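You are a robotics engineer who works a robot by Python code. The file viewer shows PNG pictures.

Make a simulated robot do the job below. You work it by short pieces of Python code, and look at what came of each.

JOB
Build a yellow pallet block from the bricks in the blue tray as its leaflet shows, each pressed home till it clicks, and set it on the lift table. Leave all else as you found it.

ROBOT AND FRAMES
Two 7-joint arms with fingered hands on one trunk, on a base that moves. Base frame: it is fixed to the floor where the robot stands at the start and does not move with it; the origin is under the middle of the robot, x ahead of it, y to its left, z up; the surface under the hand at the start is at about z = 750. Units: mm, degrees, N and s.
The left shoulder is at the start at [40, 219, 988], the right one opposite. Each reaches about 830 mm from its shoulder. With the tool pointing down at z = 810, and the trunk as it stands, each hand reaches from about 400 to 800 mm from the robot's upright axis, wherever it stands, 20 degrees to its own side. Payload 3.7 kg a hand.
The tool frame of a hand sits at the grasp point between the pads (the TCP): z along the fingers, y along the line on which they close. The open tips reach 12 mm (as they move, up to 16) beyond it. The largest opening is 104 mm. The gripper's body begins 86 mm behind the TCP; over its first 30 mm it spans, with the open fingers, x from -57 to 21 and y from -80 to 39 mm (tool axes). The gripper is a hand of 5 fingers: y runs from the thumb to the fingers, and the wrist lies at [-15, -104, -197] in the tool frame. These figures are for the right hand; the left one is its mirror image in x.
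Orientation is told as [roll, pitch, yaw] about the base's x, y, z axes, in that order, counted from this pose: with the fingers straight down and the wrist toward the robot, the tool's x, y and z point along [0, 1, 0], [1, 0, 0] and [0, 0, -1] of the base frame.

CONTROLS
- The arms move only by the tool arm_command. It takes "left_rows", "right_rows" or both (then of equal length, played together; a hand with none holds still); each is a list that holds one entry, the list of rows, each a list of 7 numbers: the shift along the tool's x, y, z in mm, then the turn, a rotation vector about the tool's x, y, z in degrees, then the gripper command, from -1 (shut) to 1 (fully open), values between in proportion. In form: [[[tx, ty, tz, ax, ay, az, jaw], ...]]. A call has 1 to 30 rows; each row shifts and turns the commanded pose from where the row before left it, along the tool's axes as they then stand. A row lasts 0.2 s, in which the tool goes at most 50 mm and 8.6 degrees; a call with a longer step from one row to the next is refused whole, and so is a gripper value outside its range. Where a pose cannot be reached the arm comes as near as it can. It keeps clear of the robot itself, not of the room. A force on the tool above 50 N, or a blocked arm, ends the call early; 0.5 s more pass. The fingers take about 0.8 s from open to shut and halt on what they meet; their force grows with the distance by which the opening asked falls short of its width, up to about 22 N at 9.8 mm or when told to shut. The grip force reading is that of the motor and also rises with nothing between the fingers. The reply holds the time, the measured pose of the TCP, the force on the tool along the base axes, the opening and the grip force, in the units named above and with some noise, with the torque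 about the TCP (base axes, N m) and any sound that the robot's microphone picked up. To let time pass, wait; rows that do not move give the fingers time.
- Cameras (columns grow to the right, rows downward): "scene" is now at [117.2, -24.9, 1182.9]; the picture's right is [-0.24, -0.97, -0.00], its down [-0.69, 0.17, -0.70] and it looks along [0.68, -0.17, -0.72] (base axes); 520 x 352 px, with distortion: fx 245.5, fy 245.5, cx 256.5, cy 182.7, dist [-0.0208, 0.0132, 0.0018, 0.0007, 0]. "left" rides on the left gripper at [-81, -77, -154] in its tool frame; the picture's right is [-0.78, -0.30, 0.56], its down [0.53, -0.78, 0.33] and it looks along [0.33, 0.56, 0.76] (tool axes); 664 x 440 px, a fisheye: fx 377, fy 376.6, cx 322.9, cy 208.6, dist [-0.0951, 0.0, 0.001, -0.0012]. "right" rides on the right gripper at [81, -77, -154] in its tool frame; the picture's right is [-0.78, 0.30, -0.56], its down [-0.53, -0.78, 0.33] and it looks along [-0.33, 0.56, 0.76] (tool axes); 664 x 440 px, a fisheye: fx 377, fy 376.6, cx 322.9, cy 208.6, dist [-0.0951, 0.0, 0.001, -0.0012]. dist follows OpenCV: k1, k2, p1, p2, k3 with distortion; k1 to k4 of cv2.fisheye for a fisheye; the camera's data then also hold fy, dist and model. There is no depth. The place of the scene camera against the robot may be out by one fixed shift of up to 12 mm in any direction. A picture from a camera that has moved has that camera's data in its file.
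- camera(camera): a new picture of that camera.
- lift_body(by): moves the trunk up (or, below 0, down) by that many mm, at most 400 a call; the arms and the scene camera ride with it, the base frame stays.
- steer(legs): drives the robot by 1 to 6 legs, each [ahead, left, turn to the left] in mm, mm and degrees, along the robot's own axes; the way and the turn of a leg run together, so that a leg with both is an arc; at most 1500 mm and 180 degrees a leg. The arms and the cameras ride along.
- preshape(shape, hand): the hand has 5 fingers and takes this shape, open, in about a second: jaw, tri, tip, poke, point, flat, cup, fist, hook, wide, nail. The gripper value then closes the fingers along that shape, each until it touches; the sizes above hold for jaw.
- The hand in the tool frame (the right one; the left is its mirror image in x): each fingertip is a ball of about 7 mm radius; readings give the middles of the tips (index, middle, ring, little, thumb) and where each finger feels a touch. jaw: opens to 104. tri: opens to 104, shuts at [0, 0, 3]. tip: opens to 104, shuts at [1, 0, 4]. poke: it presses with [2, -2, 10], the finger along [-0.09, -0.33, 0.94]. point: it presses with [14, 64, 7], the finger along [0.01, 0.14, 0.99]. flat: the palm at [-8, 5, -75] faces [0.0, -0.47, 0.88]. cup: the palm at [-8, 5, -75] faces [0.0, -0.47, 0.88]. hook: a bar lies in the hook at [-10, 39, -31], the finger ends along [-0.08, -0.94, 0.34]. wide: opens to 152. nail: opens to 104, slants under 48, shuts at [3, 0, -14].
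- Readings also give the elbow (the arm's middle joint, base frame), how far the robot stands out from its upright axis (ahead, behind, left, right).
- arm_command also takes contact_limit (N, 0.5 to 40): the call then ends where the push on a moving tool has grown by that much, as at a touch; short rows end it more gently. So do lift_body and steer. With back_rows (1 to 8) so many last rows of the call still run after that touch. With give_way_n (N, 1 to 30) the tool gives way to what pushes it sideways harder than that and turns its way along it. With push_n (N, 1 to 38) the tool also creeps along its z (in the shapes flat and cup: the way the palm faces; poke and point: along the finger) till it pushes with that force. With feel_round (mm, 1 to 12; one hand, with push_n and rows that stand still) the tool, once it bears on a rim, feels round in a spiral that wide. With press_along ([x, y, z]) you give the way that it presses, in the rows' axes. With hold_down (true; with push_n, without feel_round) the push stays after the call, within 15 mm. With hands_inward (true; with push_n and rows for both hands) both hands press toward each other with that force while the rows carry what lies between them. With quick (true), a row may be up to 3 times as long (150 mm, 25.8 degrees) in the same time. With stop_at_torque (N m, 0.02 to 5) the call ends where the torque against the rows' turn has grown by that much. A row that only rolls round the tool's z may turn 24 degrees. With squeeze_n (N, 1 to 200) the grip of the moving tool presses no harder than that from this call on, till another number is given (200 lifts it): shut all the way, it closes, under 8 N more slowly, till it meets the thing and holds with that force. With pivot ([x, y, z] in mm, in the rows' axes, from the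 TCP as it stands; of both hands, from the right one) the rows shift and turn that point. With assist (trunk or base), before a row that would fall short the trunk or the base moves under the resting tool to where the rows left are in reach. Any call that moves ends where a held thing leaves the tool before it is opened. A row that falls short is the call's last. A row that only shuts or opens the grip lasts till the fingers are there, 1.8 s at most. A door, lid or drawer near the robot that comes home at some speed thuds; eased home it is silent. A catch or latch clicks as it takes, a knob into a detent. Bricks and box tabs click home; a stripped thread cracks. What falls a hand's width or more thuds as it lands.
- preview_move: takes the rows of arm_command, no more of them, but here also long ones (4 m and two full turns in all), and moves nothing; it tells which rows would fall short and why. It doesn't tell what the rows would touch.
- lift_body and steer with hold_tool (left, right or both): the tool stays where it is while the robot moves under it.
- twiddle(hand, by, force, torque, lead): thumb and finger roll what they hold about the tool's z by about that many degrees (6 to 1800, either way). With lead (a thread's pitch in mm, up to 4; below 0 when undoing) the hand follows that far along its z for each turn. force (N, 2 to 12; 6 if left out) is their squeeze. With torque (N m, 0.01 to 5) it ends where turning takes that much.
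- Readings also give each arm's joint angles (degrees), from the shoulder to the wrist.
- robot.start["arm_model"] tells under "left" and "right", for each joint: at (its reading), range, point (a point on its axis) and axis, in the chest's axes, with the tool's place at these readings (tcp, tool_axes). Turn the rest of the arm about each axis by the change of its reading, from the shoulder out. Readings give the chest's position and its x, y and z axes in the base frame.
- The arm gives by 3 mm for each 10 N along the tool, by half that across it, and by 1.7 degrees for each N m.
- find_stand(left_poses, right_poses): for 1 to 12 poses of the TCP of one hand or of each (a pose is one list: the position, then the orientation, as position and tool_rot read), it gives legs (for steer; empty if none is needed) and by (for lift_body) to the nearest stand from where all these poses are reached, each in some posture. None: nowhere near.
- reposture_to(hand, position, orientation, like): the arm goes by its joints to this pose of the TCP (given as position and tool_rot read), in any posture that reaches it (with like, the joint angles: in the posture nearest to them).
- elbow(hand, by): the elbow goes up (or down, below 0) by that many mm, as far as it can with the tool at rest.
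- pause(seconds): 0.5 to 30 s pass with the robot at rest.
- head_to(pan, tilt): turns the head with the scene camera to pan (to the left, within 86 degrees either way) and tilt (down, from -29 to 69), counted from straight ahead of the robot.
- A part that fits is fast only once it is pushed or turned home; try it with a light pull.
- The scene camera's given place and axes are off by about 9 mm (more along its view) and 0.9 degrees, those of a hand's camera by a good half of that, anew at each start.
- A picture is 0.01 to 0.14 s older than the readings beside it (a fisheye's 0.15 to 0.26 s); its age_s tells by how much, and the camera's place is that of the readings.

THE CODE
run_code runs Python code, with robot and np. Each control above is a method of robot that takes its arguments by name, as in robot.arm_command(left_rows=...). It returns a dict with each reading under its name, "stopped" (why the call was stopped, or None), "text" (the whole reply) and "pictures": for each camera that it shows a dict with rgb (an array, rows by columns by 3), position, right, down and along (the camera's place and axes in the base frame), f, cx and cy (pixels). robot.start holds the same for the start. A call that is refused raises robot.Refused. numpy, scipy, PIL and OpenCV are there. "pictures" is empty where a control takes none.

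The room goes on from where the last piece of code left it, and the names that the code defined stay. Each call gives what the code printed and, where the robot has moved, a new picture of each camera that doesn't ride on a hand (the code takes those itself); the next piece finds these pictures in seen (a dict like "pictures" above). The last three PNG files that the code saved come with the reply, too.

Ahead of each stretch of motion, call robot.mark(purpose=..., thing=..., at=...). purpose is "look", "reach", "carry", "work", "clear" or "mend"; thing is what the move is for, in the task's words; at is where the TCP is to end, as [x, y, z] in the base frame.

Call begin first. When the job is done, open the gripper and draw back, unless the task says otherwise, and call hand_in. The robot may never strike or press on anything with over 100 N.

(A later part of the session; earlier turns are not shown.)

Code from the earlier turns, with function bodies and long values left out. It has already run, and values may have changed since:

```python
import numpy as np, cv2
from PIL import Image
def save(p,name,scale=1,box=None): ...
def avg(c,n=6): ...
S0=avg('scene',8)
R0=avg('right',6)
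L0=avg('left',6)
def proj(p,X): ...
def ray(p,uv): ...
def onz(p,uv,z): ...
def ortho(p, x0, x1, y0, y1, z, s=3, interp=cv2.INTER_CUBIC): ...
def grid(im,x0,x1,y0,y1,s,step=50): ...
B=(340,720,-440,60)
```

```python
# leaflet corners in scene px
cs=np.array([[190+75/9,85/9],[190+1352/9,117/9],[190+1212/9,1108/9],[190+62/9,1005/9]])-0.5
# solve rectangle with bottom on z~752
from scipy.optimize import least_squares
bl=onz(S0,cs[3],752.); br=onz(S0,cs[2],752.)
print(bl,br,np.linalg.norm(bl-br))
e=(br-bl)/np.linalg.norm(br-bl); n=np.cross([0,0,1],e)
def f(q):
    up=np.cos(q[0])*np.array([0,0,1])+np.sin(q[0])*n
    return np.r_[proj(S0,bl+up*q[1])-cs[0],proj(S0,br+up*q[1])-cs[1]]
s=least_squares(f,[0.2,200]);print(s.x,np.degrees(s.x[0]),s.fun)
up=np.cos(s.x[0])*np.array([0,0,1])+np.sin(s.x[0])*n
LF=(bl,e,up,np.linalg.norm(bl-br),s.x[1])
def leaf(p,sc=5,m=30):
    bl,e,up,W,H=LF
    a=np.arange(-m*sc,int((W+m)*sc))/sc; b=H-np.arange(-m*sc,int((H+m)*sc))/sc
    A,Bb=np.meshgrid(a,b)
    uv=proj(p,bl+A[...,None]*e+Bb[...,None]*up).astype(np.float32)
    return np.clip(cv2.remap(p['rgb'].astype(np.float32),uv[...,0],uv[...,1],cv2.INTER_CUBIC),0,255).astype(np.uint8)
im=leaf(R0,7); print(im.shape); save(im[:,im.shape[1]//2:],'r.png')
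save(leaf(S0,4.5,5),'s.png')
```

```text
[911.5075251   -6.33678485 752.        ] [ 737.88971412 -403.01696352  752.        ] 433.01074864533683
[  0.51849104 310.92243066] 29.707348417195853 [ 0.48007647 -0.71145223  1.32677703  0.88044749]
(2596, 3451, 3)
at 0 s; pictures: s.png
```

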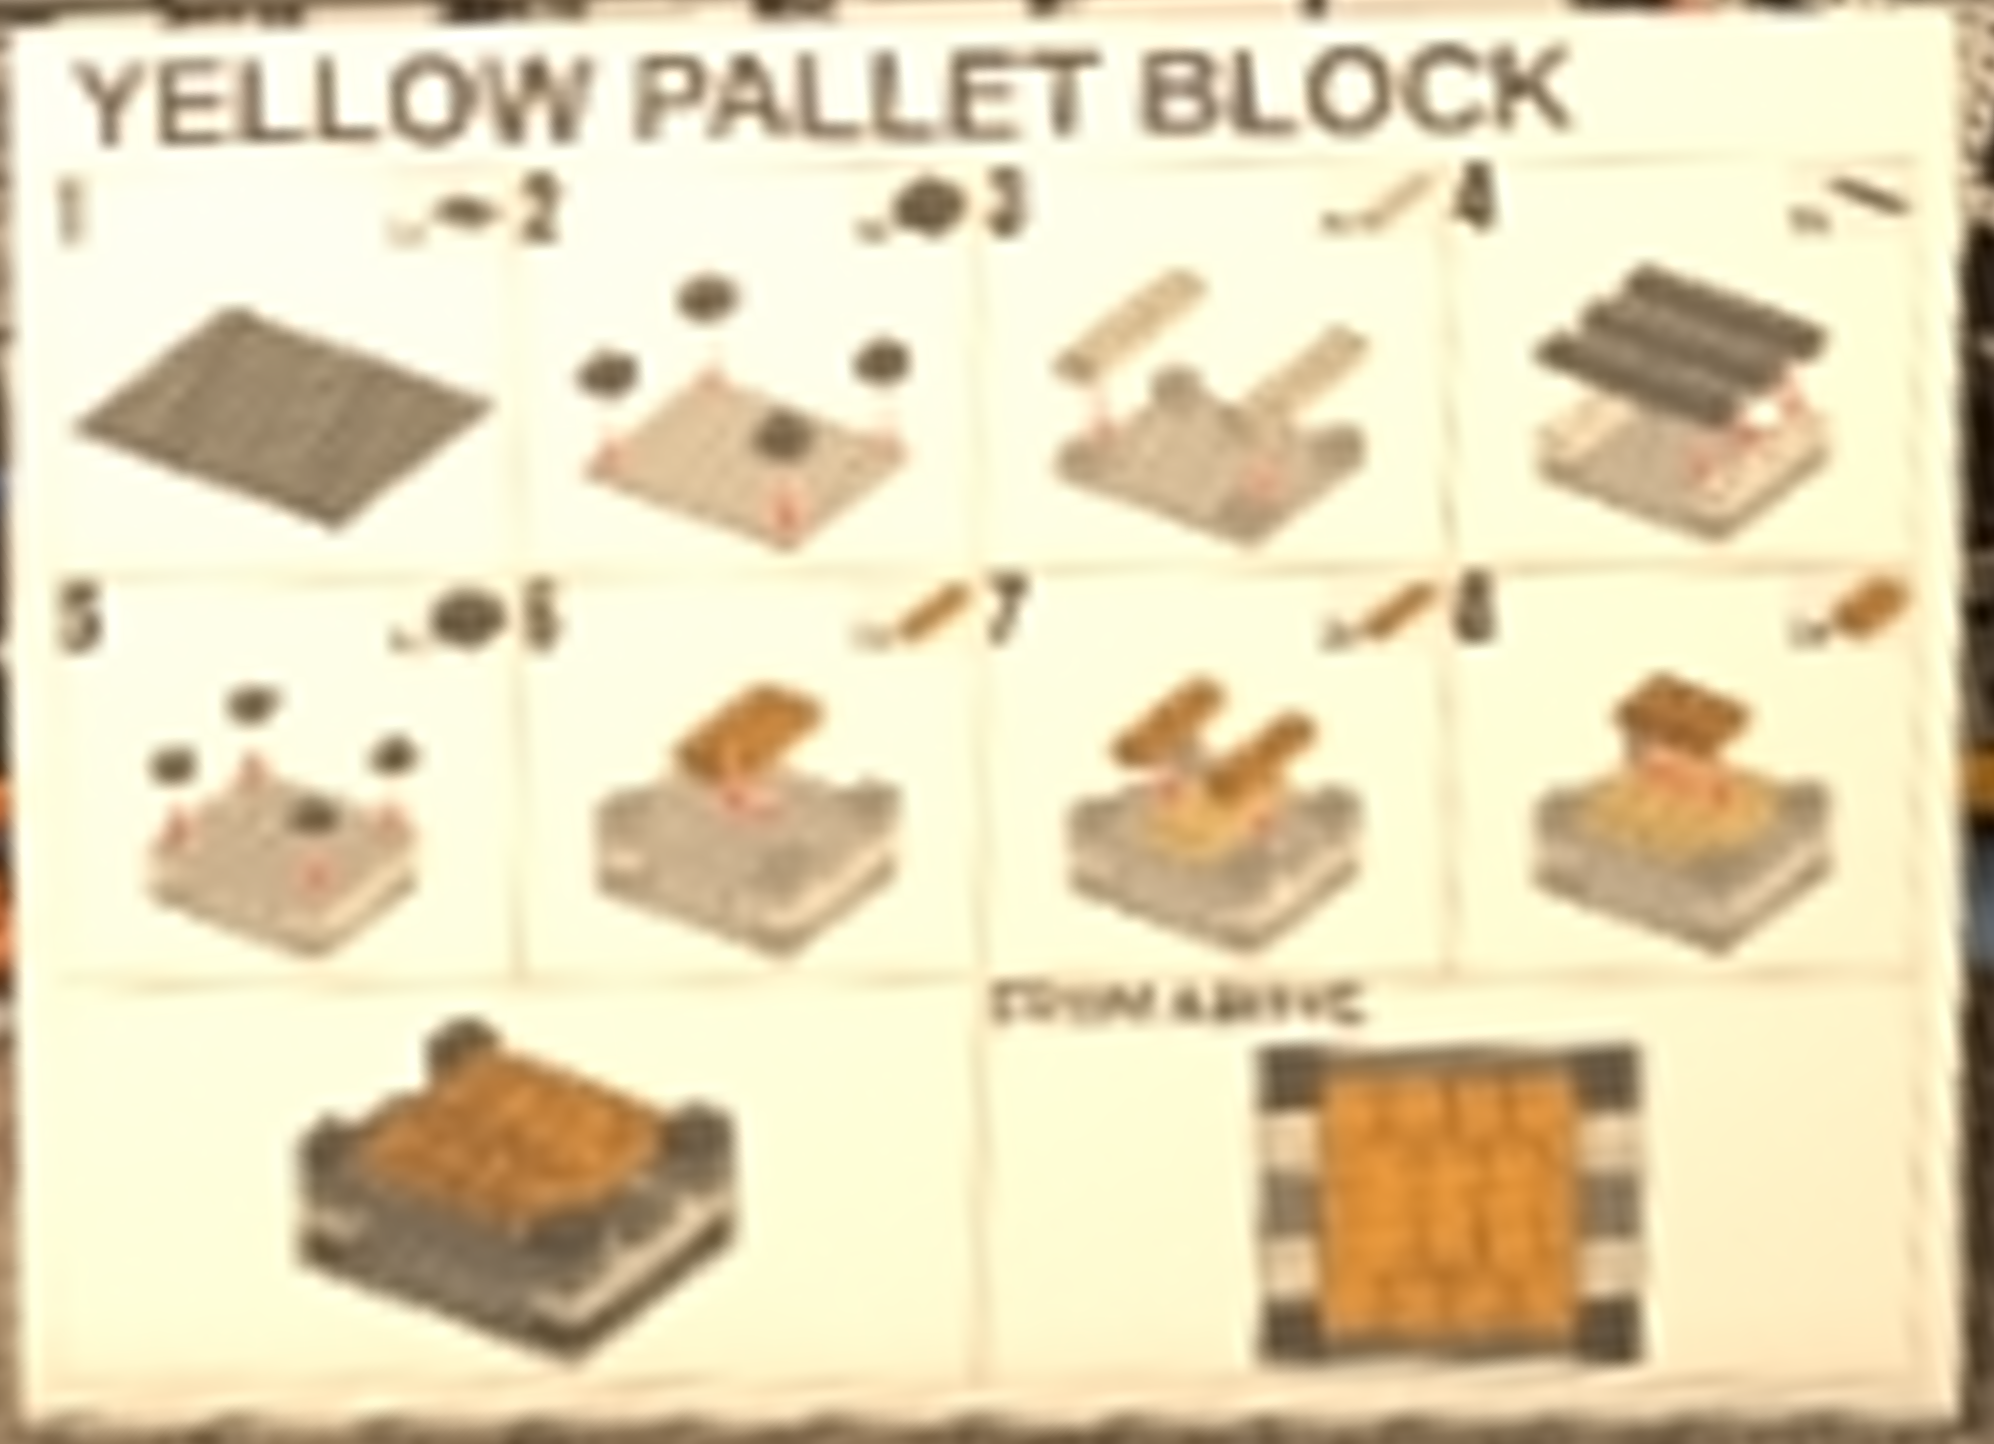

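View /workdir/runs/start0/r.png

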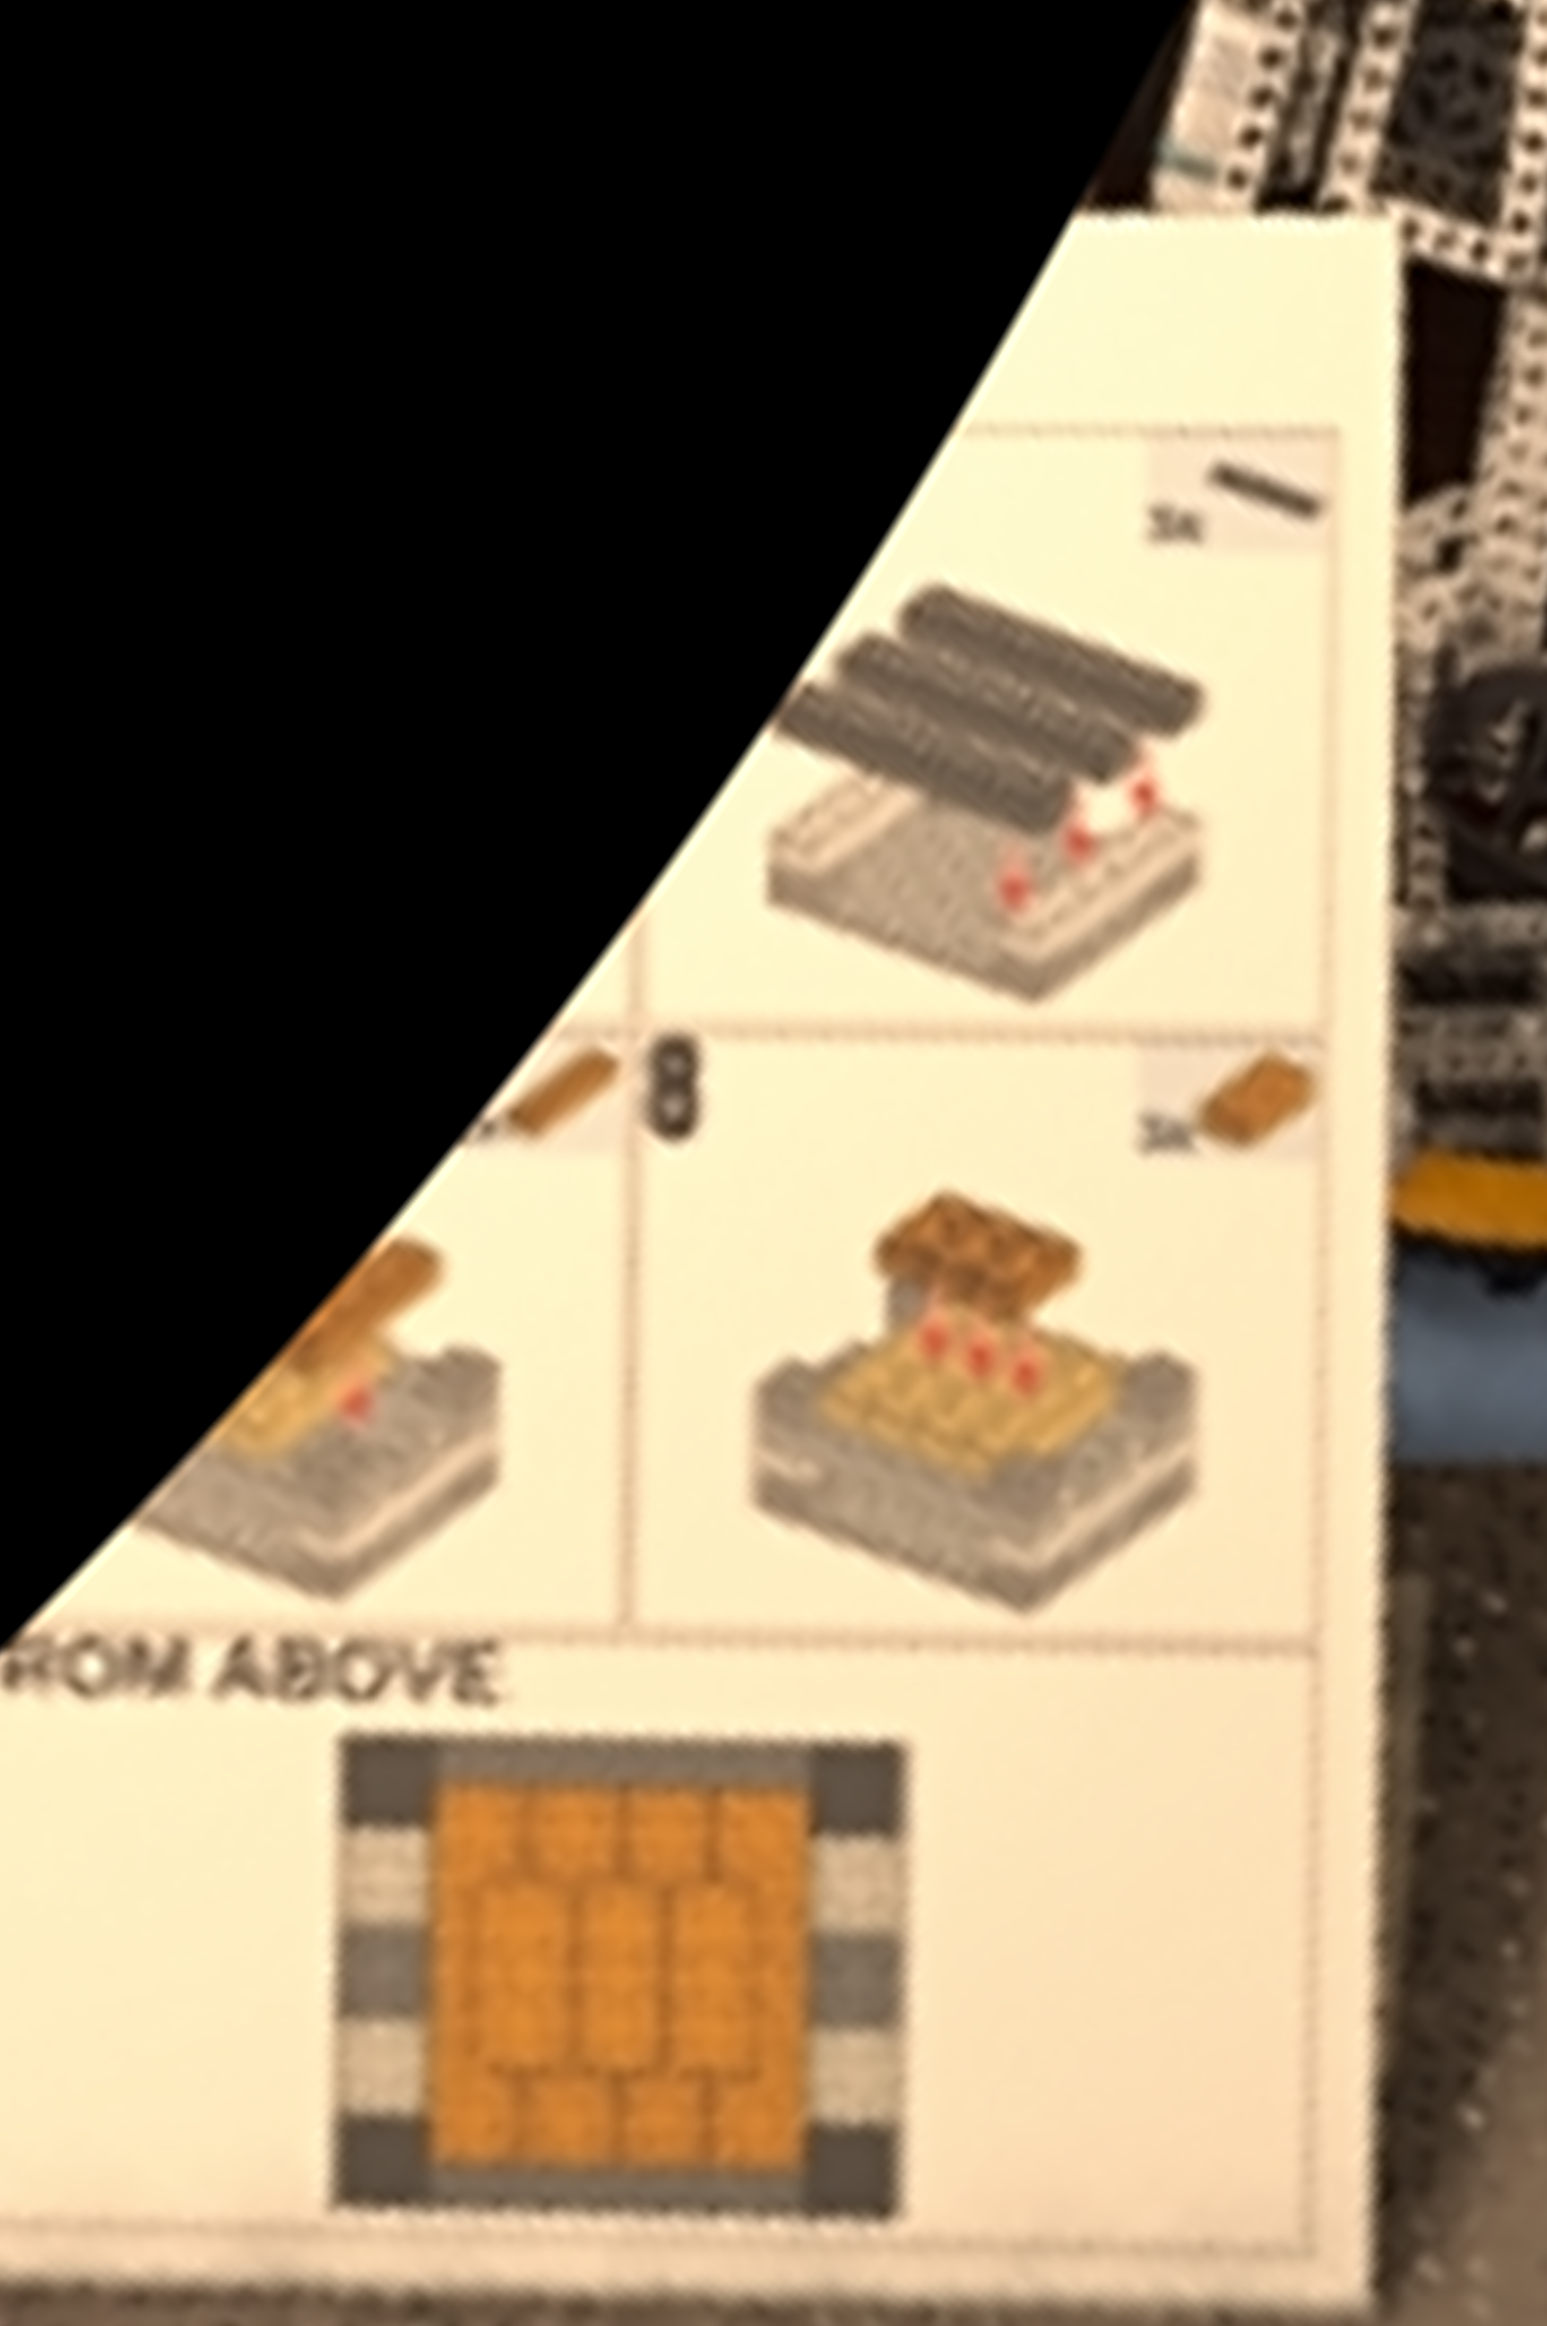

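```python
from scipy.spatial.transform import Rotation as Rot
AM=robot.start['arm_model']
R0T=np.array([[0,1,0],[1,0,0],[0,0,-1.]]).T   # columns tool x,y,z
def Rof(rpy): return Rot.from_euler('xyz',rpy,degrees=True).as_matrix()@R0T
def rpyof(R): return Rot.from_matrix(R@R0T.T).as_euler('xyz',degrees=True)
def fk(h,q,allp=False):
    m=AM[h]; R=np.eye(3); t=np.zeros(3); pts=[]
    for i in range(7):
        ax=np.array(m['axis'][i]); ax=ax/np.linalg.norm(ax); pt=np.array(m['point'][i])
        pts.append(R@pt+t)
        Ri=Rot.from_rotvec(ax*np.radians(q[i]-m['at'][i])).as_matrix()
        t=t+R@(pt-Ri@pt); R=R@Ri
    p=R@np.array(m['tcp'])+t; A=R@np.array(m['tool_axes']).T
    return (p,A,np.array(pts)) if allp else (p,A)
def ik(h,p,R,q0,chest=np.array([2.6,-1.2,988.1]),hd=0,w=0.02):
    m=AM[h]; lo,hi=np.array(m['range']).T
    Rz=Rot.from_euler('z',hd,degrees=True).as_matrix()
    pc=Rz.T@(np.array(p)-chest); Rc=Rz.T@R
    def f(q):
        a,A=fk(h,q)
        return np.r_[a-pc,np.degrees(Rot.from_matrix(A@Rc.T).as_rotvec())*3,w*(q-q0)]
    s=least_squares(f,np.clip(q0,lo+2.1,hi-2.1),bounds=(lo+2,hi-2),max_nfev=40)
    return s.x,np.linalg.norm(s.fun[:6])
import time
qr=np.array(robot.start['right_joint angles']); ql=np.array(robot.start['left_joint angles'])
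t=time.time()
for dz in [0,100]:
  print('trunk',dz)
  for h,q0 in [('right',qr),('left',ql)]:
    for pos in [(530,-130,770),(530,-130,830)]:
        out=[]
        for sgn in [1,-1]:
            q=q0.copy()
            for yaw in range(0,sgn*181,sgn*15):
                q,e=ik(h,pos,Rof([0,0,yaw]),q,chest=np.array([2.6,-1.2,988.1+dz]))
                if e>2: break
            out.append(yaw)
        print(h,pos,out)
print(time.time()-t)
```

```text
trunk 0
right (530, -130, 770) [180, -150]
right (530, -130, 830) [180, -150]
left (530, -130, 770) [45, -120]
left (530, -130, 830) [45, -120]
trunk 100
right (530, -130, 770) [180, -90]
right (530, -130, 830) [180, -150]
left (530, -130, 770) [45, -120]
left (530, -130, 830) [45, -120]
15.559114456176758
at 0 s; pictures: none, as the robot has not moved
```

```python
def rodr(ax,a):
    x,y,z=ax; K=np.array([[0,-z,y],[z,0,-x],[-y,x,0]]); return np.eye(3)+np.sin(a)*K+(1-np.cos(a))*K@K
MM={h:dict(ax=np.array([np.array(a)/np.linalg.norm(a) for a in AM[h]['axis']]),pt=np.array(AM[h]['point']),at=np.array(AM[h]['at']),rg=np.array(AM[h]['range']),tcp=np.array(AM[h]['tcp']),A=np.array(AM[h]['tool_axes']).T) for h in AM}
def fkj(h,q):
    m=MM[h]; R=np.eye(3); t=np.zeros(3); P_=[];A_=[]
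    for i in range(7):
        P_.append(R@m['pt'][i]+t); A_.append(R@m['ax'][i])
        Ri=rodr(m['ax'][i],np.radians(q[i]-m['at'][i])); t=t+R@(m['pt'][i]-Ri@m['pt'][i]); R=R@Ri
    p=R@m['tcp']+t; P_=np.array(P_);A_=np.array(A_)
    J=np.r_[np.cross(A_,p-P_).T,200*A_.T]*np.pi/180
    return p,R@m['A'],J,P_
def ik2(h,p,R,q0,chest,hd=0,it=40,mg=4):
    m=MM[h]; lo=m['rg'][:,0]+mg; hi=m['rg'][:,1]-mg; mid=(lo+hi)/2; hw=(hi-lo)/2
    Rz=rodr((0,0,1),np.radians(hd)); pc=Rz.T@(np.array(p)-chest); Rc=Rz.T@R
    q=np.clip(q0,lo,hi)
    for k in range(it):
        a,A,J,_=fkj(h,q); E=Rc@A.T
        e=np.r_[pc-a,200*cv2.Rodrigues(E)[0].ravel()]
        u=(q-mid)/hw; W=1/(1+30*u**8)
        Jp=(W[:,None]*J.T)@np.linalg.inv(J@(W[:,None]*J.T)+.05*np.eye(6))
        dq=Jp@e+(np.eye(7)-Jp@J)@(-3*u**5 if k<it-8 else 0*u)
        dq*=min(1,15/np.abs(dq).max()); q=np.clip(q+dq,lo,hi)
    return q,np.linalg.norm(e),np.abs((q-mid)/hw).max()
G={'D1':(457,7,82),'D2':(495,-8,-15),'D3':(730,-45,10),'D4':(715,-122,30),'D5':(557,-355,-30),'D6':(452,-342,-20),'D7':(365,-205,88),'D8':(325,-305,20),
'W1':(540,-15,7),'W2':(428,-229,80),'G1':(660,-75,12),'G2':(622,-283,9),'G3':(498,-315,78),'Ya':(675,-182,-53),'Yb':(537,-241,-28),'Yc':(372,-274,68),'Yd':(560,-413,-18),'ya':(480,-50,65),'yb':(600,-187,36),'yc':(625,-367,-31),'P0':(530,-130,-6),'P1':(530,-130,84)}
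qn=ik2('right',(530,-130,770),Rof([0,0,0]),qr,np.array([2.6,-1.2,988.1]))[0]; print(qn.round())
def evalst(x,y,hd,dz):
    out={}
    for k,(a,b,yaw) in G.items():
        w=0;bad=0
        for z in (762,830):
            q,e,mx=ik2('right',(a,b,z),Rof([0,0,yaw]),qn,np.array([x+4.7,y,988.1+dz]),hd)
            w=max(w,mx); bad=max(bad,e)
        out[k]=(round(w,2),round(bad))
    return out
for st in [(0,0,0,0),(0,0,0,80),(20,100,0,60),(20,150,0,60),(30,120,-10,60),(60,150,-20,60),(60,150,-20,0)]:
    o=evalst(*st); print(st,{k:v for k,v in o.items() if v[0]>.9 or v[1]>1})
```

```text
[ 70.  38. -68. 108.  44. -86.  63.]
(0, 0, 0, 0) {'D8': (np.float64(1.0), 19)}
code7:23: RuntimeWarning: divide by zero encountered in scalar divide
  dq*=min(1,15/np.abs(dq).max()); q=np.clip(q+dq,lo,hi)
(0, 0, 0, 80) {'D3': (np.float64(0.91), 2), 'D8': (np.float64(1.0), 17)}
(20, 100, 0, 60) {}
(20, 150, 0, 60) {}
(30, 120, -10, 60) {}
(60, 150, -20, 60) {'D3': (np.float64(0.91), 0), 'D4': (np.float64(0.97), 9)}
(60, 150, -20, 0) {'D4': (np.float64(0.96), 5)}
at 0 s; pictures: none, as the robot has not moved
```

```python
robot.mark(purpose='look',thing='lift table',at=[466,-355,952])
r=robot.head_to(pan=42,tilt=38)
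print(r['text'])
S1=avg('scene',4); save(S1,'s.png',3)
```

```text
time_s: 1.6
left_position: [494.1, 77.6, 882.6]
left_tool_rot: [0.1, 0.3, 0.0]
left_contact_force: [0.1, -0.5, -0.2]
left_ft_torque: [0.0, -0.01, 0.0]
left_gripper_width: 103.6
left_gripper_force: 0.1
left_shape: jaw
left_fingertips: [[-6.3, 58.4, 2.7], [11.0, 58.3, 3.4], [28.0, 59.5, 0.6], [43.1, 56.8, -19.5], [-0.2, -59.4, 1.5]]
left_joint angles: [70.1, 20.1, -46.8, 110.2, 41.2, -115.3, 57.2]
left_elbow: [328.6, 316.2, 898.4]
right_position: [466.4, -355.1, 952.2]
right_tool_rot: [0.1, 0.2, 0.0]
right_contact_force: [-0.2, 0.5, 0.1]
right_ft_torque: [-0.04, -0.02, -0.01]
right_gripper_width: 103.5
right_gripper_force: 0.0
right_shape: jaw
right_fingertips: [[6.5, 57.5, 3.2], [-10.0, 58.7, 3.9], [-27.8, 58.9, -0.2], [-43.0, 56.9, -18.8], [0.3, -59.4, 2.6]]
right_joint angles: [61.8, 53.1, -14.0, 108.6, 61.3, -113.1, 25.4]
right_elbow: [222.5, -468.7, 914.1]
trunk travel left (down, up): [-225.0, 246.0]
robot x, y, heading: [-2.1, -0.0, 0.3]
stands out: [570.0, 428.0, 386.0, 549.0]
chest position: [2.6, -1.2, 988.1]
chest axes: [[1.0, 0.0, -0.0015], [0.0, 1.0, 0.0012], [0.0015, -0.0012, 1.0]]
head pan, tilt: [42.0, 38.0]
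at 2 s; pictures: scene, s.png
```

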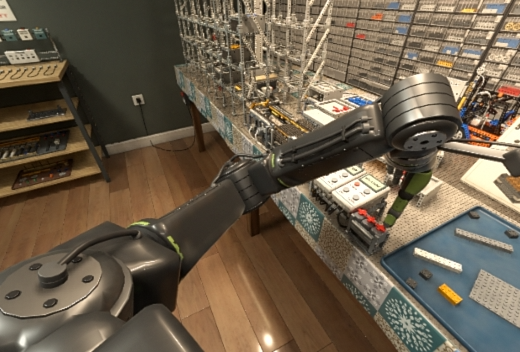

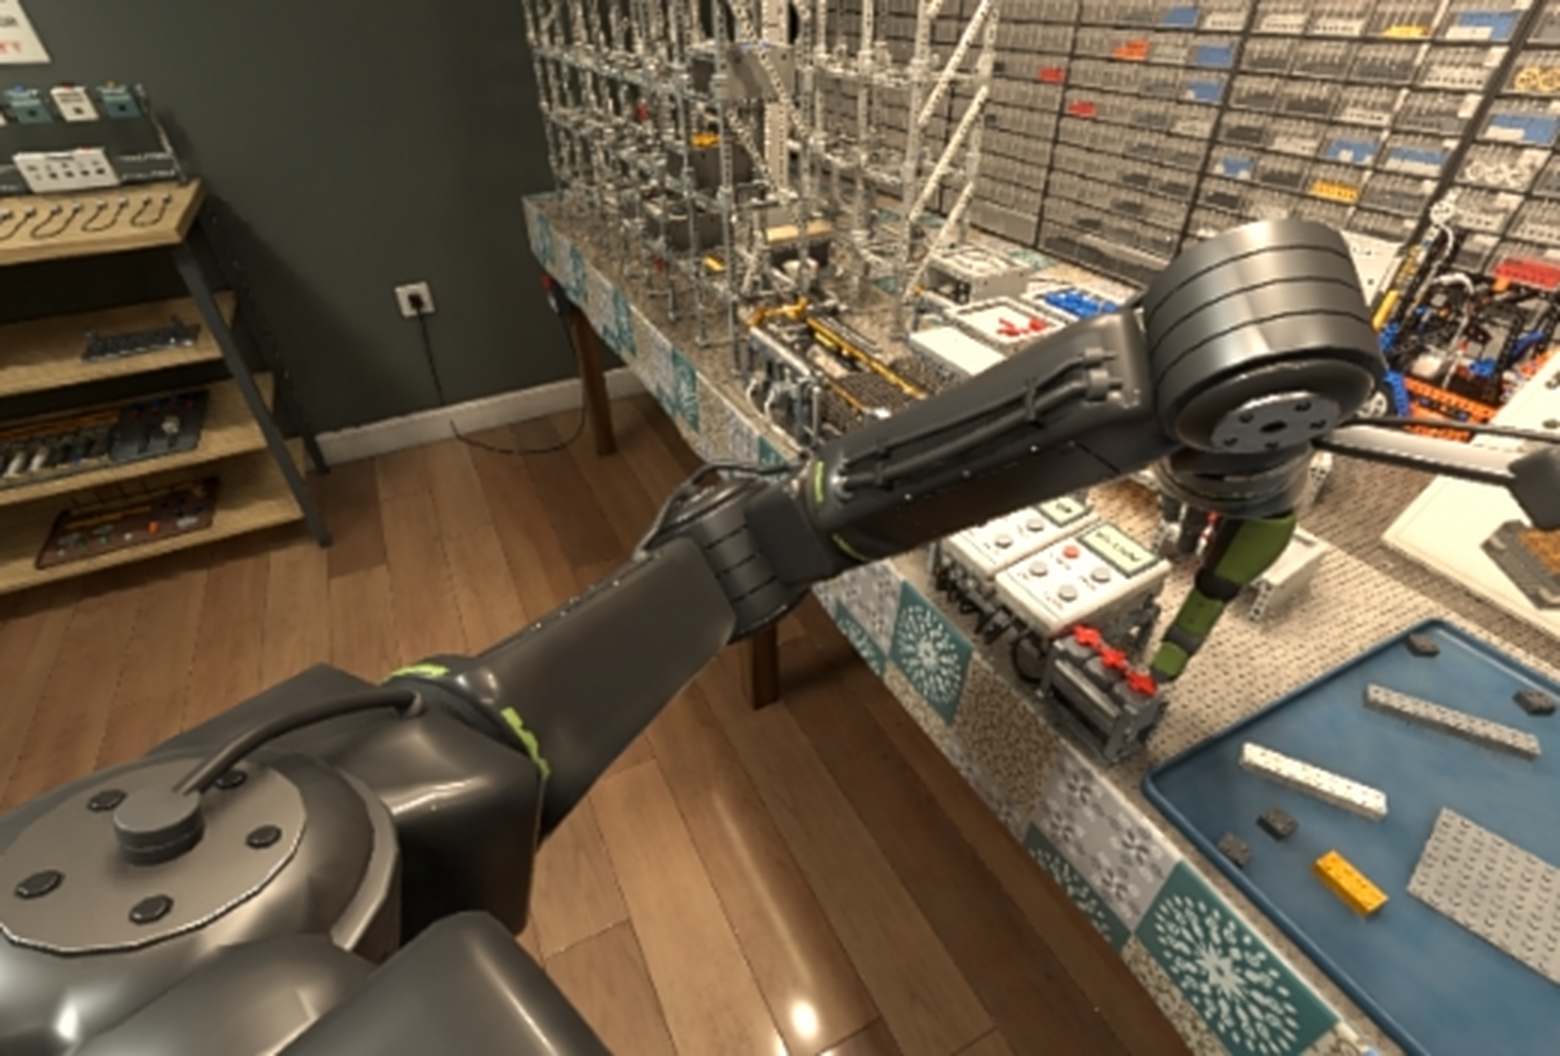

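```python
for i in range(4):
    r=robot.camera(camera='right'); p=r['pictures']['right']
    print(p['position'],p['right'],p['along'],r.get('right_position'),r.get('right_tool_rot'))
print(r.keys()); print(r['text'])
print(np.std([robot.camera(camera='right')['pictures']['right']['rgb'].astype(float) for i in range(4)],0).mean())
```

```text
[ 388.2 -273.6 1107.2] [ 0.297  -0.7774  0.5544] [ 0.5529 -0.3333 -0.7637] None None
[ 388.2 -273.6 1107.2] [ 0.297  -0.7774  0.5544] [ 0.5529 -0.3333 -0.7637] None None
[ 388.2 -273.6 1107.2] [ 0.297  -0.7774  0.5544] [ 0.5529 -0.3333 -0.7637] None None
[ 388.2 -273.6 1107.2] [ 0.297  -0.7774  0.5544] [ 0.5529 -0.3333 -0.7637] None None
dict_keys(['stopped', 'text', 'taken', 'pictures'])
taken
3.428716068697791
at 2 s; pictures: none, as the robot has not moved
```

```python
LAST=r0=dict(robot.start)
SH=[]   # right-camera shots
def shot(c='right',n=4,tag=''):
    p=avg(c,n); p['tag']=tag
    p['tp']=np.array(LAST[c+'_position']) if c!='scene' else None
    p['tr']=np.array(LAST[c+'_tool_rot']) if c!='scene' else None
    if c=='right': SH.append(p)
    return p
R0['tp']=np.array(robot.start['right_position']);R0['tr']=np.array(robot.start['right_tool_rot']);R0['tag']='start';SH.append(R0)
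def brief(r,h='right'):
    keep=[l for l in r['text'].split('\n') if not l.startswith(('left_' if h=='right' else 'right_','trunk travel','stands','chest axes','head pan',h+'_elbow',h+'_shape'))]
    print(' | '.join(keep))
robot.mark(purpose='reach',thing='bricks in the blue tray',at=[486,-225,1002])
LAST=robot.lift_body(by=50); brief(LAST); R1=shot(tag='lift')
LAST=robot.steer(legs=[[20,130,0]]); brief(LAST)
LAST=robot.head_to(pan=-30,tilt=48)
R2=shot(tag='steer'); L2=shot('left'); S2=shot('scene')
save(R2,'r.png',2); save(L2,'l.png',2); save(S2,'s.png',2.5)
```

```text
time_s: 2.9 | right_position: [466.5, -356.4, 1002.2] | right_tool_rot: [0.1, 0.2, 0.0] | right_contact_force: [0.2, 0.1, 0.9] | right_ft_torque: [0.0, -0.04, 0.03] | right_gripper_width: 103.5 | right_gripper_force: 0.1 | right_fingertips: [[6.5, 57.5, 3.2], [-10.0, 58.7, 3.9], [-27.8, 58.9, -0.2], [-43.0, 56.9, -18.8], [0.3, -59.4, 2.6]] | right_joint angles: [61.8, 53.0, -13.9, 108.6, 61.2, -113.3, 25.3] | robot x, y, heading: [-2.1, -0.0, 0.3] | chest position: [1.6, -0.8, 1036.8]
time_s: 4.6 | right_position: [485.3, -223.9, 1001.9] | right_tool_rot: [0.1, 0.2, -0.1] | right_contact_force: [0.4, 0.1, -0.2] | right_ft_torque: [0.04, 0.01, -0.01] | right_gripper_width: 103.5 | right_gripper_force: 0.0 | right_fingertips: [[6.5, 57.5, 3.2], [-10.0, 58.7, 3.9], [-27.8, 58.9, -0.2], [-43.0, 56.9, -18.8], [0.3, -59.4, 2.6]] | right_joint angles: [61.7, 53.1, -13.9, 108.6, 61.2, -113.2, 25.3] | robot x, y, heading: [19.6, 133.8, -0.1] | chest position: [21.3, 130.3, 1037.3]
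at 6 s; pictures: scene, r.png, l.png, s.png
```

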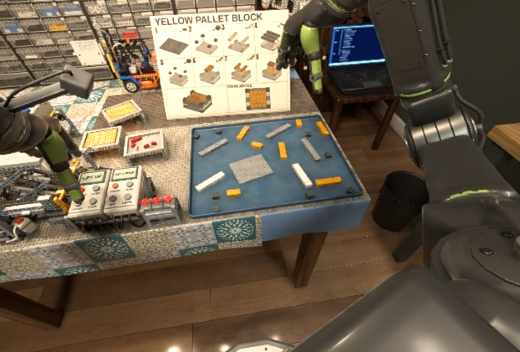

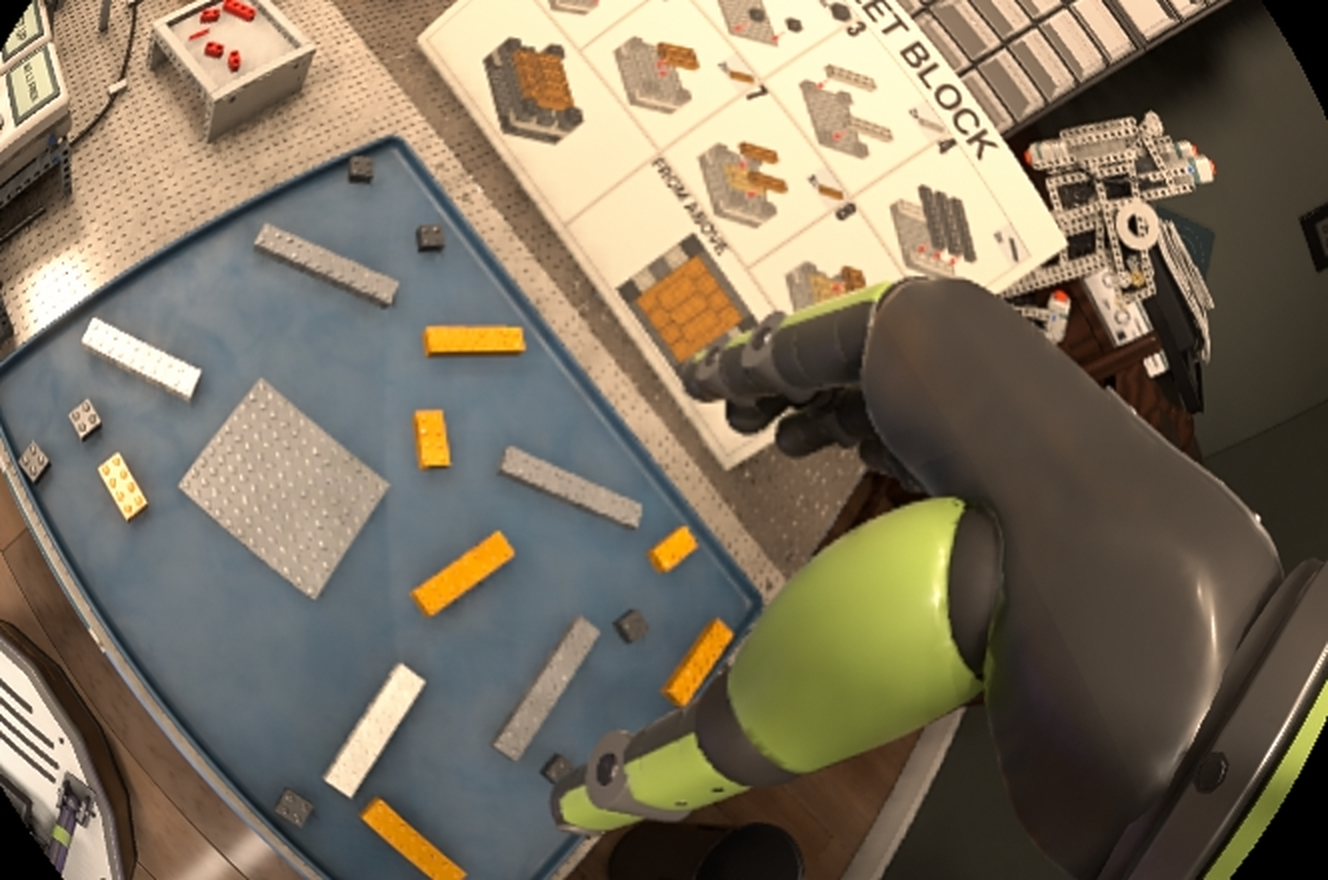

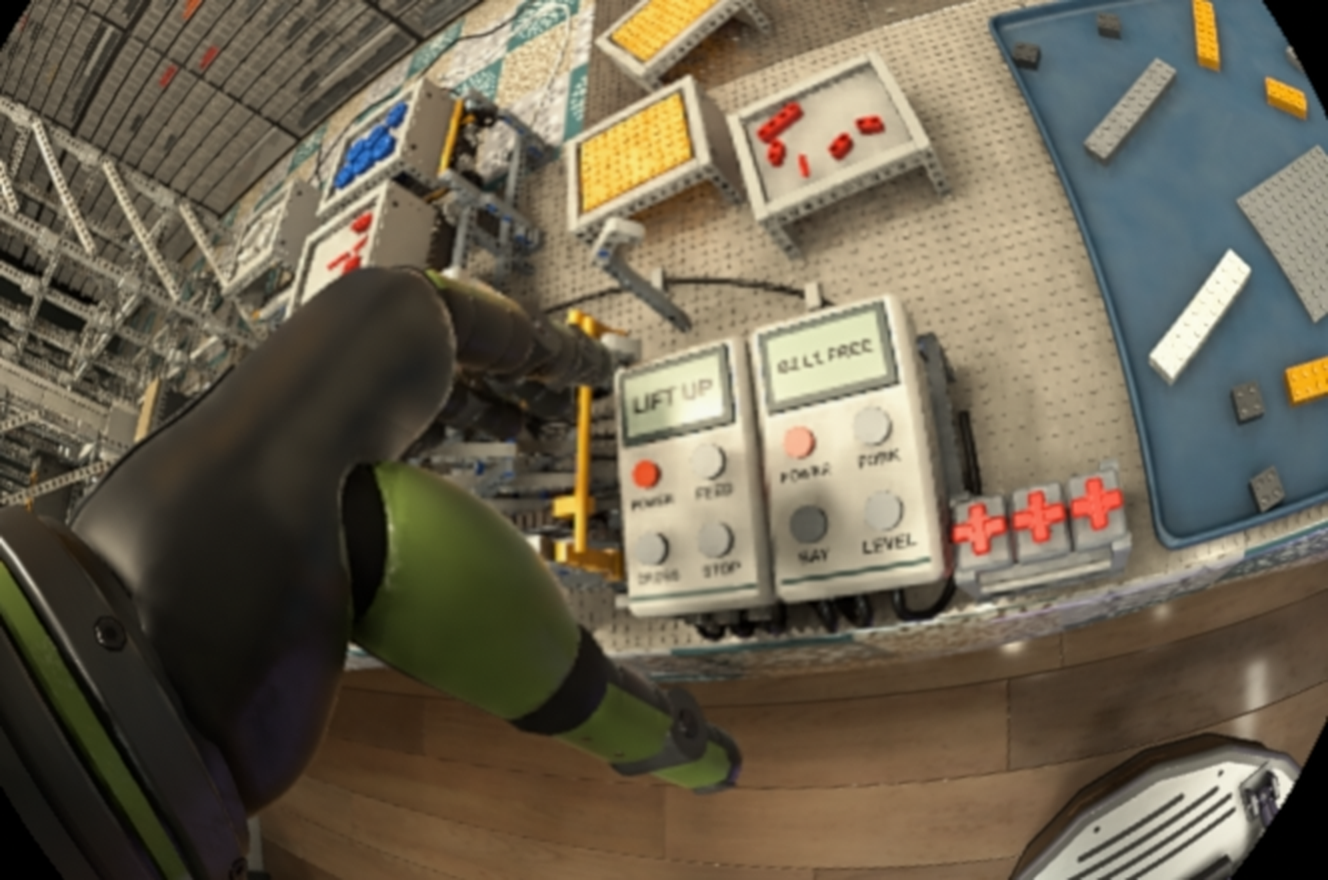

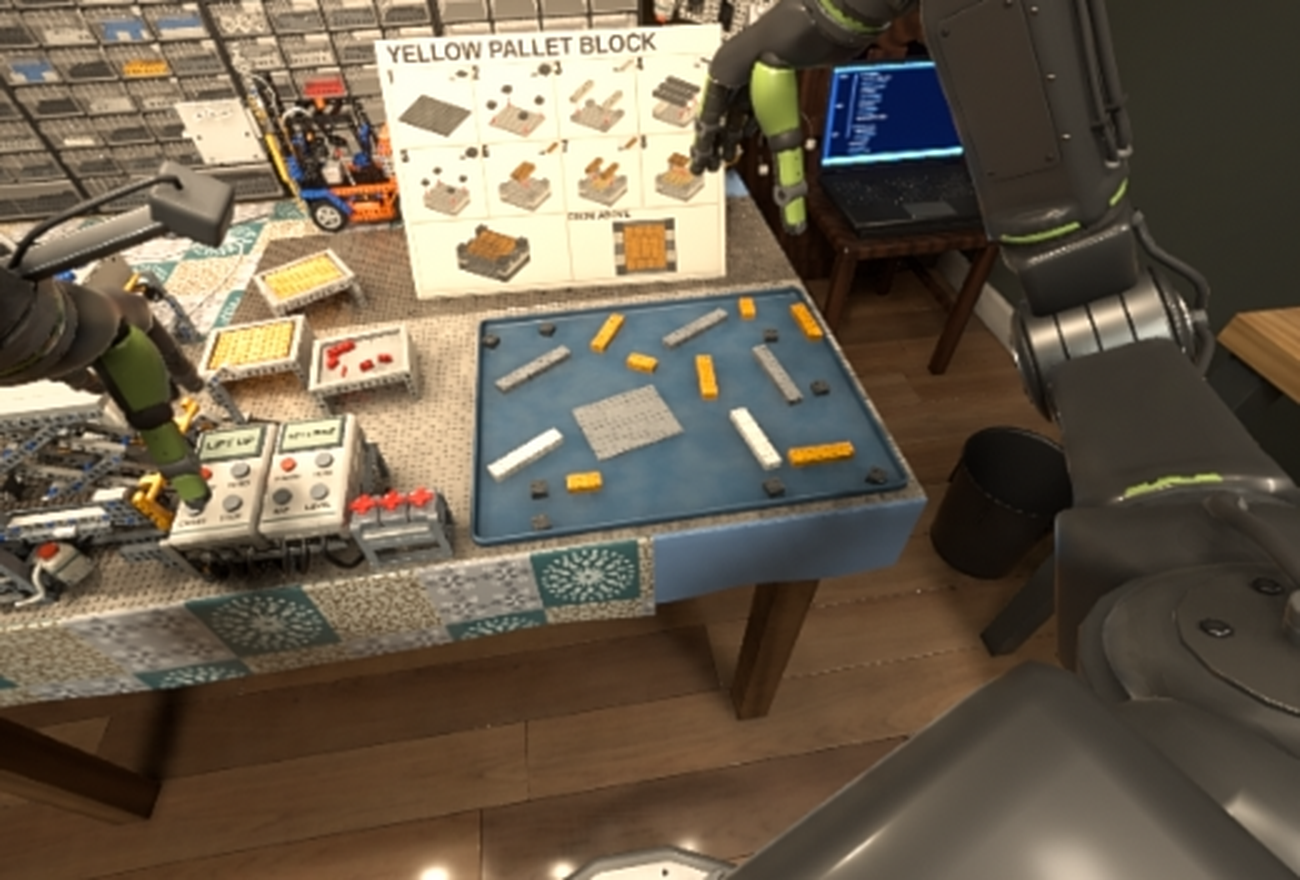

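```python
from scipy.ndimage import map_coordinates, gaussian_filter
CAL=np.zeros(6)   # camera correction: rotvec(deg) in cam axes, shift in cam axes
def cc(p,cal=None):
    cal=CAL if cal is None else cal
    A=np.array([p['right'],p['down'],p['along']]).T
    u,_,vt=np.linalg.svd(A); A=u@vt
    A2=A@cv2.Rodrigues(np.radians(cal[:3]))[0]
    q=dict(p); q['position']=p['position']+A@cal[3:6]; q['right'],q['down'],q['along']=A2.T
    return q
def Rb(b):  # b = x,y,z(bottom centre),yaw,[roll,pitch]
    R=rodr((0,0,1),np.radians(b[3]))
    if len(b)>4: R=R@rodr((0,1,0),np.radians(b[5]))@rodr((1,0,0),np.radians(b[4]))
    return R
def toW(b,Xl): return Xl@Rb(b).T+np.array(b[:3])
def box_edges(dim,cam_l,step=2.0,kinds='tv',trim=1.5):
    L,W,H=dim; hx,hy=L/2,W/2; out=[]
    vis={'+x':cam_l[0]>hx,'-x':cam_l[0]<-hx,'+y':cam_l[1]>hy,'-y':cam_l[1]<-hy}
    E=[('+x',(hx,-hy),(hx,hy)),('-x',(-hx,-hy),(-hx,hy)),('+y',(-hx,hy),(hx,hy)),('-y',(-hx,-hy),(hx,-hy))]
    def add(a,b,kind):
        a=np.array(a,float);b=np.array(b,float);l=np.linalg.norm(b-a);d=(b-a)/l
        for t in np.linspace(trim,l-trim,max(2,int((l-2*trim)/step)+1)): out.append((a+d*t,d,kind))
    for f,a,b in E:
        if vis[f]:
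            if 'c' in kinds: add((*a,H),(*b,H),'c')
            if 'b' in kinds: add((*a,0),(*b,0),'b')
        elif 't' in kinds: add((*a,H),(*b,H),'t')
    if 'v' in kinds and H>5:
        for sx in (1,-1):
            for sy in (1,-1):
                n=int(vis['+x' if sx>0 else '-x'])+int(vis['+y' if sy>0 else '-y'])
                if n==1: add((sx*hx,sy*hy,0),(sx*hx,sy*hy,H),'v')
    return np.array([o[0] for o in out]),np.array([o[1] for o in out]),np.array([o[2] for o in out])
def prep(p):
    if 'f32' not in p: p['f32']=np.asarray(p['rgb'],np.float32)
    return p['f32']
def sample(img,uv):
    sh=uv.shape[:-1]; m=uv.reshape(-1,1,2).astype(np.float32)
    o=np.concatenate([cv2.remap(img,m[i:i+30000,:,0],m[i:i+30000,:,1],cv2.INTER_CUBIC,borderMode=cv2.BORDER_REPLICATE) for i in range(0,len(m),30000)])
    return o.reshape(sh+(-1,))
def find_edges(p,pc,Xw,Dw,rng,mask=None,minc=5):
    img=prep(p); uv=proj(pc,Xw); t=proj(pc,Xw+Dw*.5)-uv; t/=np.linalg.norm(t,axis=1)[:,None]+1e-9; n=np.c_[-t[:,1],t[:,0]]
    s=np.arange(-rng-1,rng+1.01,.25)
    pr=np.mean([sample(img,uv[:,None]+n[:,None]*s[None,:,None]+t[:,None]*k) for k in (-1.5,-.5,.5,1.5)],0)
    g=np.linalg.norm(pr[:,6:]-pr[:,:-6],axis=2)/1.5; ss=s[3:-3]
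    gw=g*np.exp(-.5*(ss/(rng*1.2))**2)
    i=np.clip(gw.argmax(1),1,len(ss)-2); a=np.arange(len(i))
    for k in range(3):
        i=np.clip(i+(g[a,i+1]>g[a,i]).astype(int)-(g[a,i-1]>g[a,i]).astype(int),1,len(ss)-2)
    y0,y1,y2=g[a,i-1],g[a,i],g[a,i+1]
    off=ss[i]+.25*np.clip(.5*(y0-y2)/(y0-2*y1+y2-1e-9),-1,1)
    ok=(y1>minc)&(i>1)&(i<len(ss)-2)&(uv[:,0]>4)&(uv[:,0]<659)&(uv[:,1]>4)&(uv[:,1]<435)&(np.hypot(uv[:,0]-323,uv[:,1]-209)<352)
    if mask is not None:
        ok&=~mask[np.clip(uv[:,1].round().astype(int),0,439),np.clip(uv[:,0].round().astype(int),0,663)]
    return uv+n*off[:,None],n,ok,y1
def measure(p,b,dim,rng,mask=None,kinds='tvcb',cal=None,step=2.0):
    pc=cc(p,cal); R=Rb(b); Xl,Dl,K=box_edges(dim,R.T@(pc['position']-np.array(b[:3])),kinds=kinds,step=step)
    m,n,ok,g=find_edges(p,pc,toW(b,Xl),Dl@R.T,rng,mask)
    w=np.where(K=='t',1,np.where(K=='v',.8,np.where(K=='c',.6,.4)))*np.clip(g/20,.3,1)
    return Xl[ok],m[ok],n[ok],w[ok]
def fitbox(p,b,dim,free=(0,1,3),rngs=(6,3,2,1.5),mask=None,kinds='tvcb',cal=None,prior=None):
    b=np.array(b,float); pc=cc(p,cal); free=list(free); b0=b.copy()
    for rng in rngs:
        Xl,m,n,w=measure(p,b,dim,rng,mask,kinds,cal)
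        if len(Xl)<6: return b,9,0
        def f(v):
            c=b.copy(); c[free]=v
            r=w*((proj(pc,toW(c,Xl))-m)*n).sum(1)
            return r if prior is None else np.r_[r,(v-b0[free])*prior]
        s=least_squares(f,b[free],loss='soft_l1',f_scale=rng/8); b[free]=s.x
    return b,np.median(np.abs(s.fun[:len(w)]/w)),len(Xl)
def draw(p,items,scale=3,box=None,cal=None):
    pc=cc(p,cal); box=box or (0,0,664,440)
    im=np.array(Image.fromarray(np.clip(p['rgb'],0,255).astype(np.uint8)).crop(box).resize((int((box[2]-box[0])*scale),int((box[3]-box[1])*scale)),Image.BICUBIC))
    for it in items:
        b,dim=it[:2]; col=it[2] if len(it)>2 else (255,0,0)
        Xl,_,_=box_edges(dim,Rb(b).T@(pc['position']-np.array(b[:3])),kinds='tvcb',step=1.6,trim=0)
        for u in (proj(pc,toW(b,Xl))+.5-np.array(box[:2]))*scale-.5:
            if abs(u).max()<5000: cv2.circle(im,(int(round(u[0])),int(round(u[1]))),1,col,-1)
    return im
def dimof(k):
    n={'D':2,'W':10,'G':12,'Y':8,'y':4}.get(k[0])
    return (79.8,95.8,3.2) if k=='P' else (n*8-.2,15.8,9.6)
B0={'D1':(457,7,-8),'D2':(495,-8,-15),'D3':(735,-50,0),'D4':(718,-122,30),'D5':(559,-355,-33),'D6':(452,-342,-20),'D7':(364,-205,-2),'D8':(325,-305,20),
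'W1':(538,-13,97),'W2':(428,-229,-9.5),'G1':(660,-71,-78),'G2':(622,-283,-81.4),'G3':(498,-315,-12.4),'Ya':(676,-182,-53),'Yb':(537,-241,-27.7),'Yc':(372,-274,68),'Yd':(560,-413,-18),'ya':(478,-50,65),'yb':(600,-187,36),'yc':(625,-367,-31),'P':(523,-128,-6.3)}
for p in (R0,R1,R2):
    print(p['tag'],[fitbox(p,(523,-128,755,-6.3),dimof('P'),free=fr,rngs=(8,5,3,2,1.5),kinds='tc')[0].round(2) for fr in [(0,1,3),(0,1,2,3)]])
save(leaf(R2,4,5),'l.png')
Bx=(290,780,-460,60); save(grid(ortho(R2,*Bx,762,2.8),*Bx,2.8),'r.png')
```

```text
start [array([ 524.98, -126.78,  755.  ,   -6.44]), array([ 519.76, -132.12,  764.94,   -6.37])]
lift [array([ 524.75, -128.56,  755.  ,   -6.5 ]), array([ 520.37, -133.06,  764.64,   -6.41])]
steer [array([ 523.46, -133.87,  755.  ,   -6.2 ]), array([ 519.66, -132.94,  764.99,   -6.24])]
at 6 s; pictures: l.png, r.png
```

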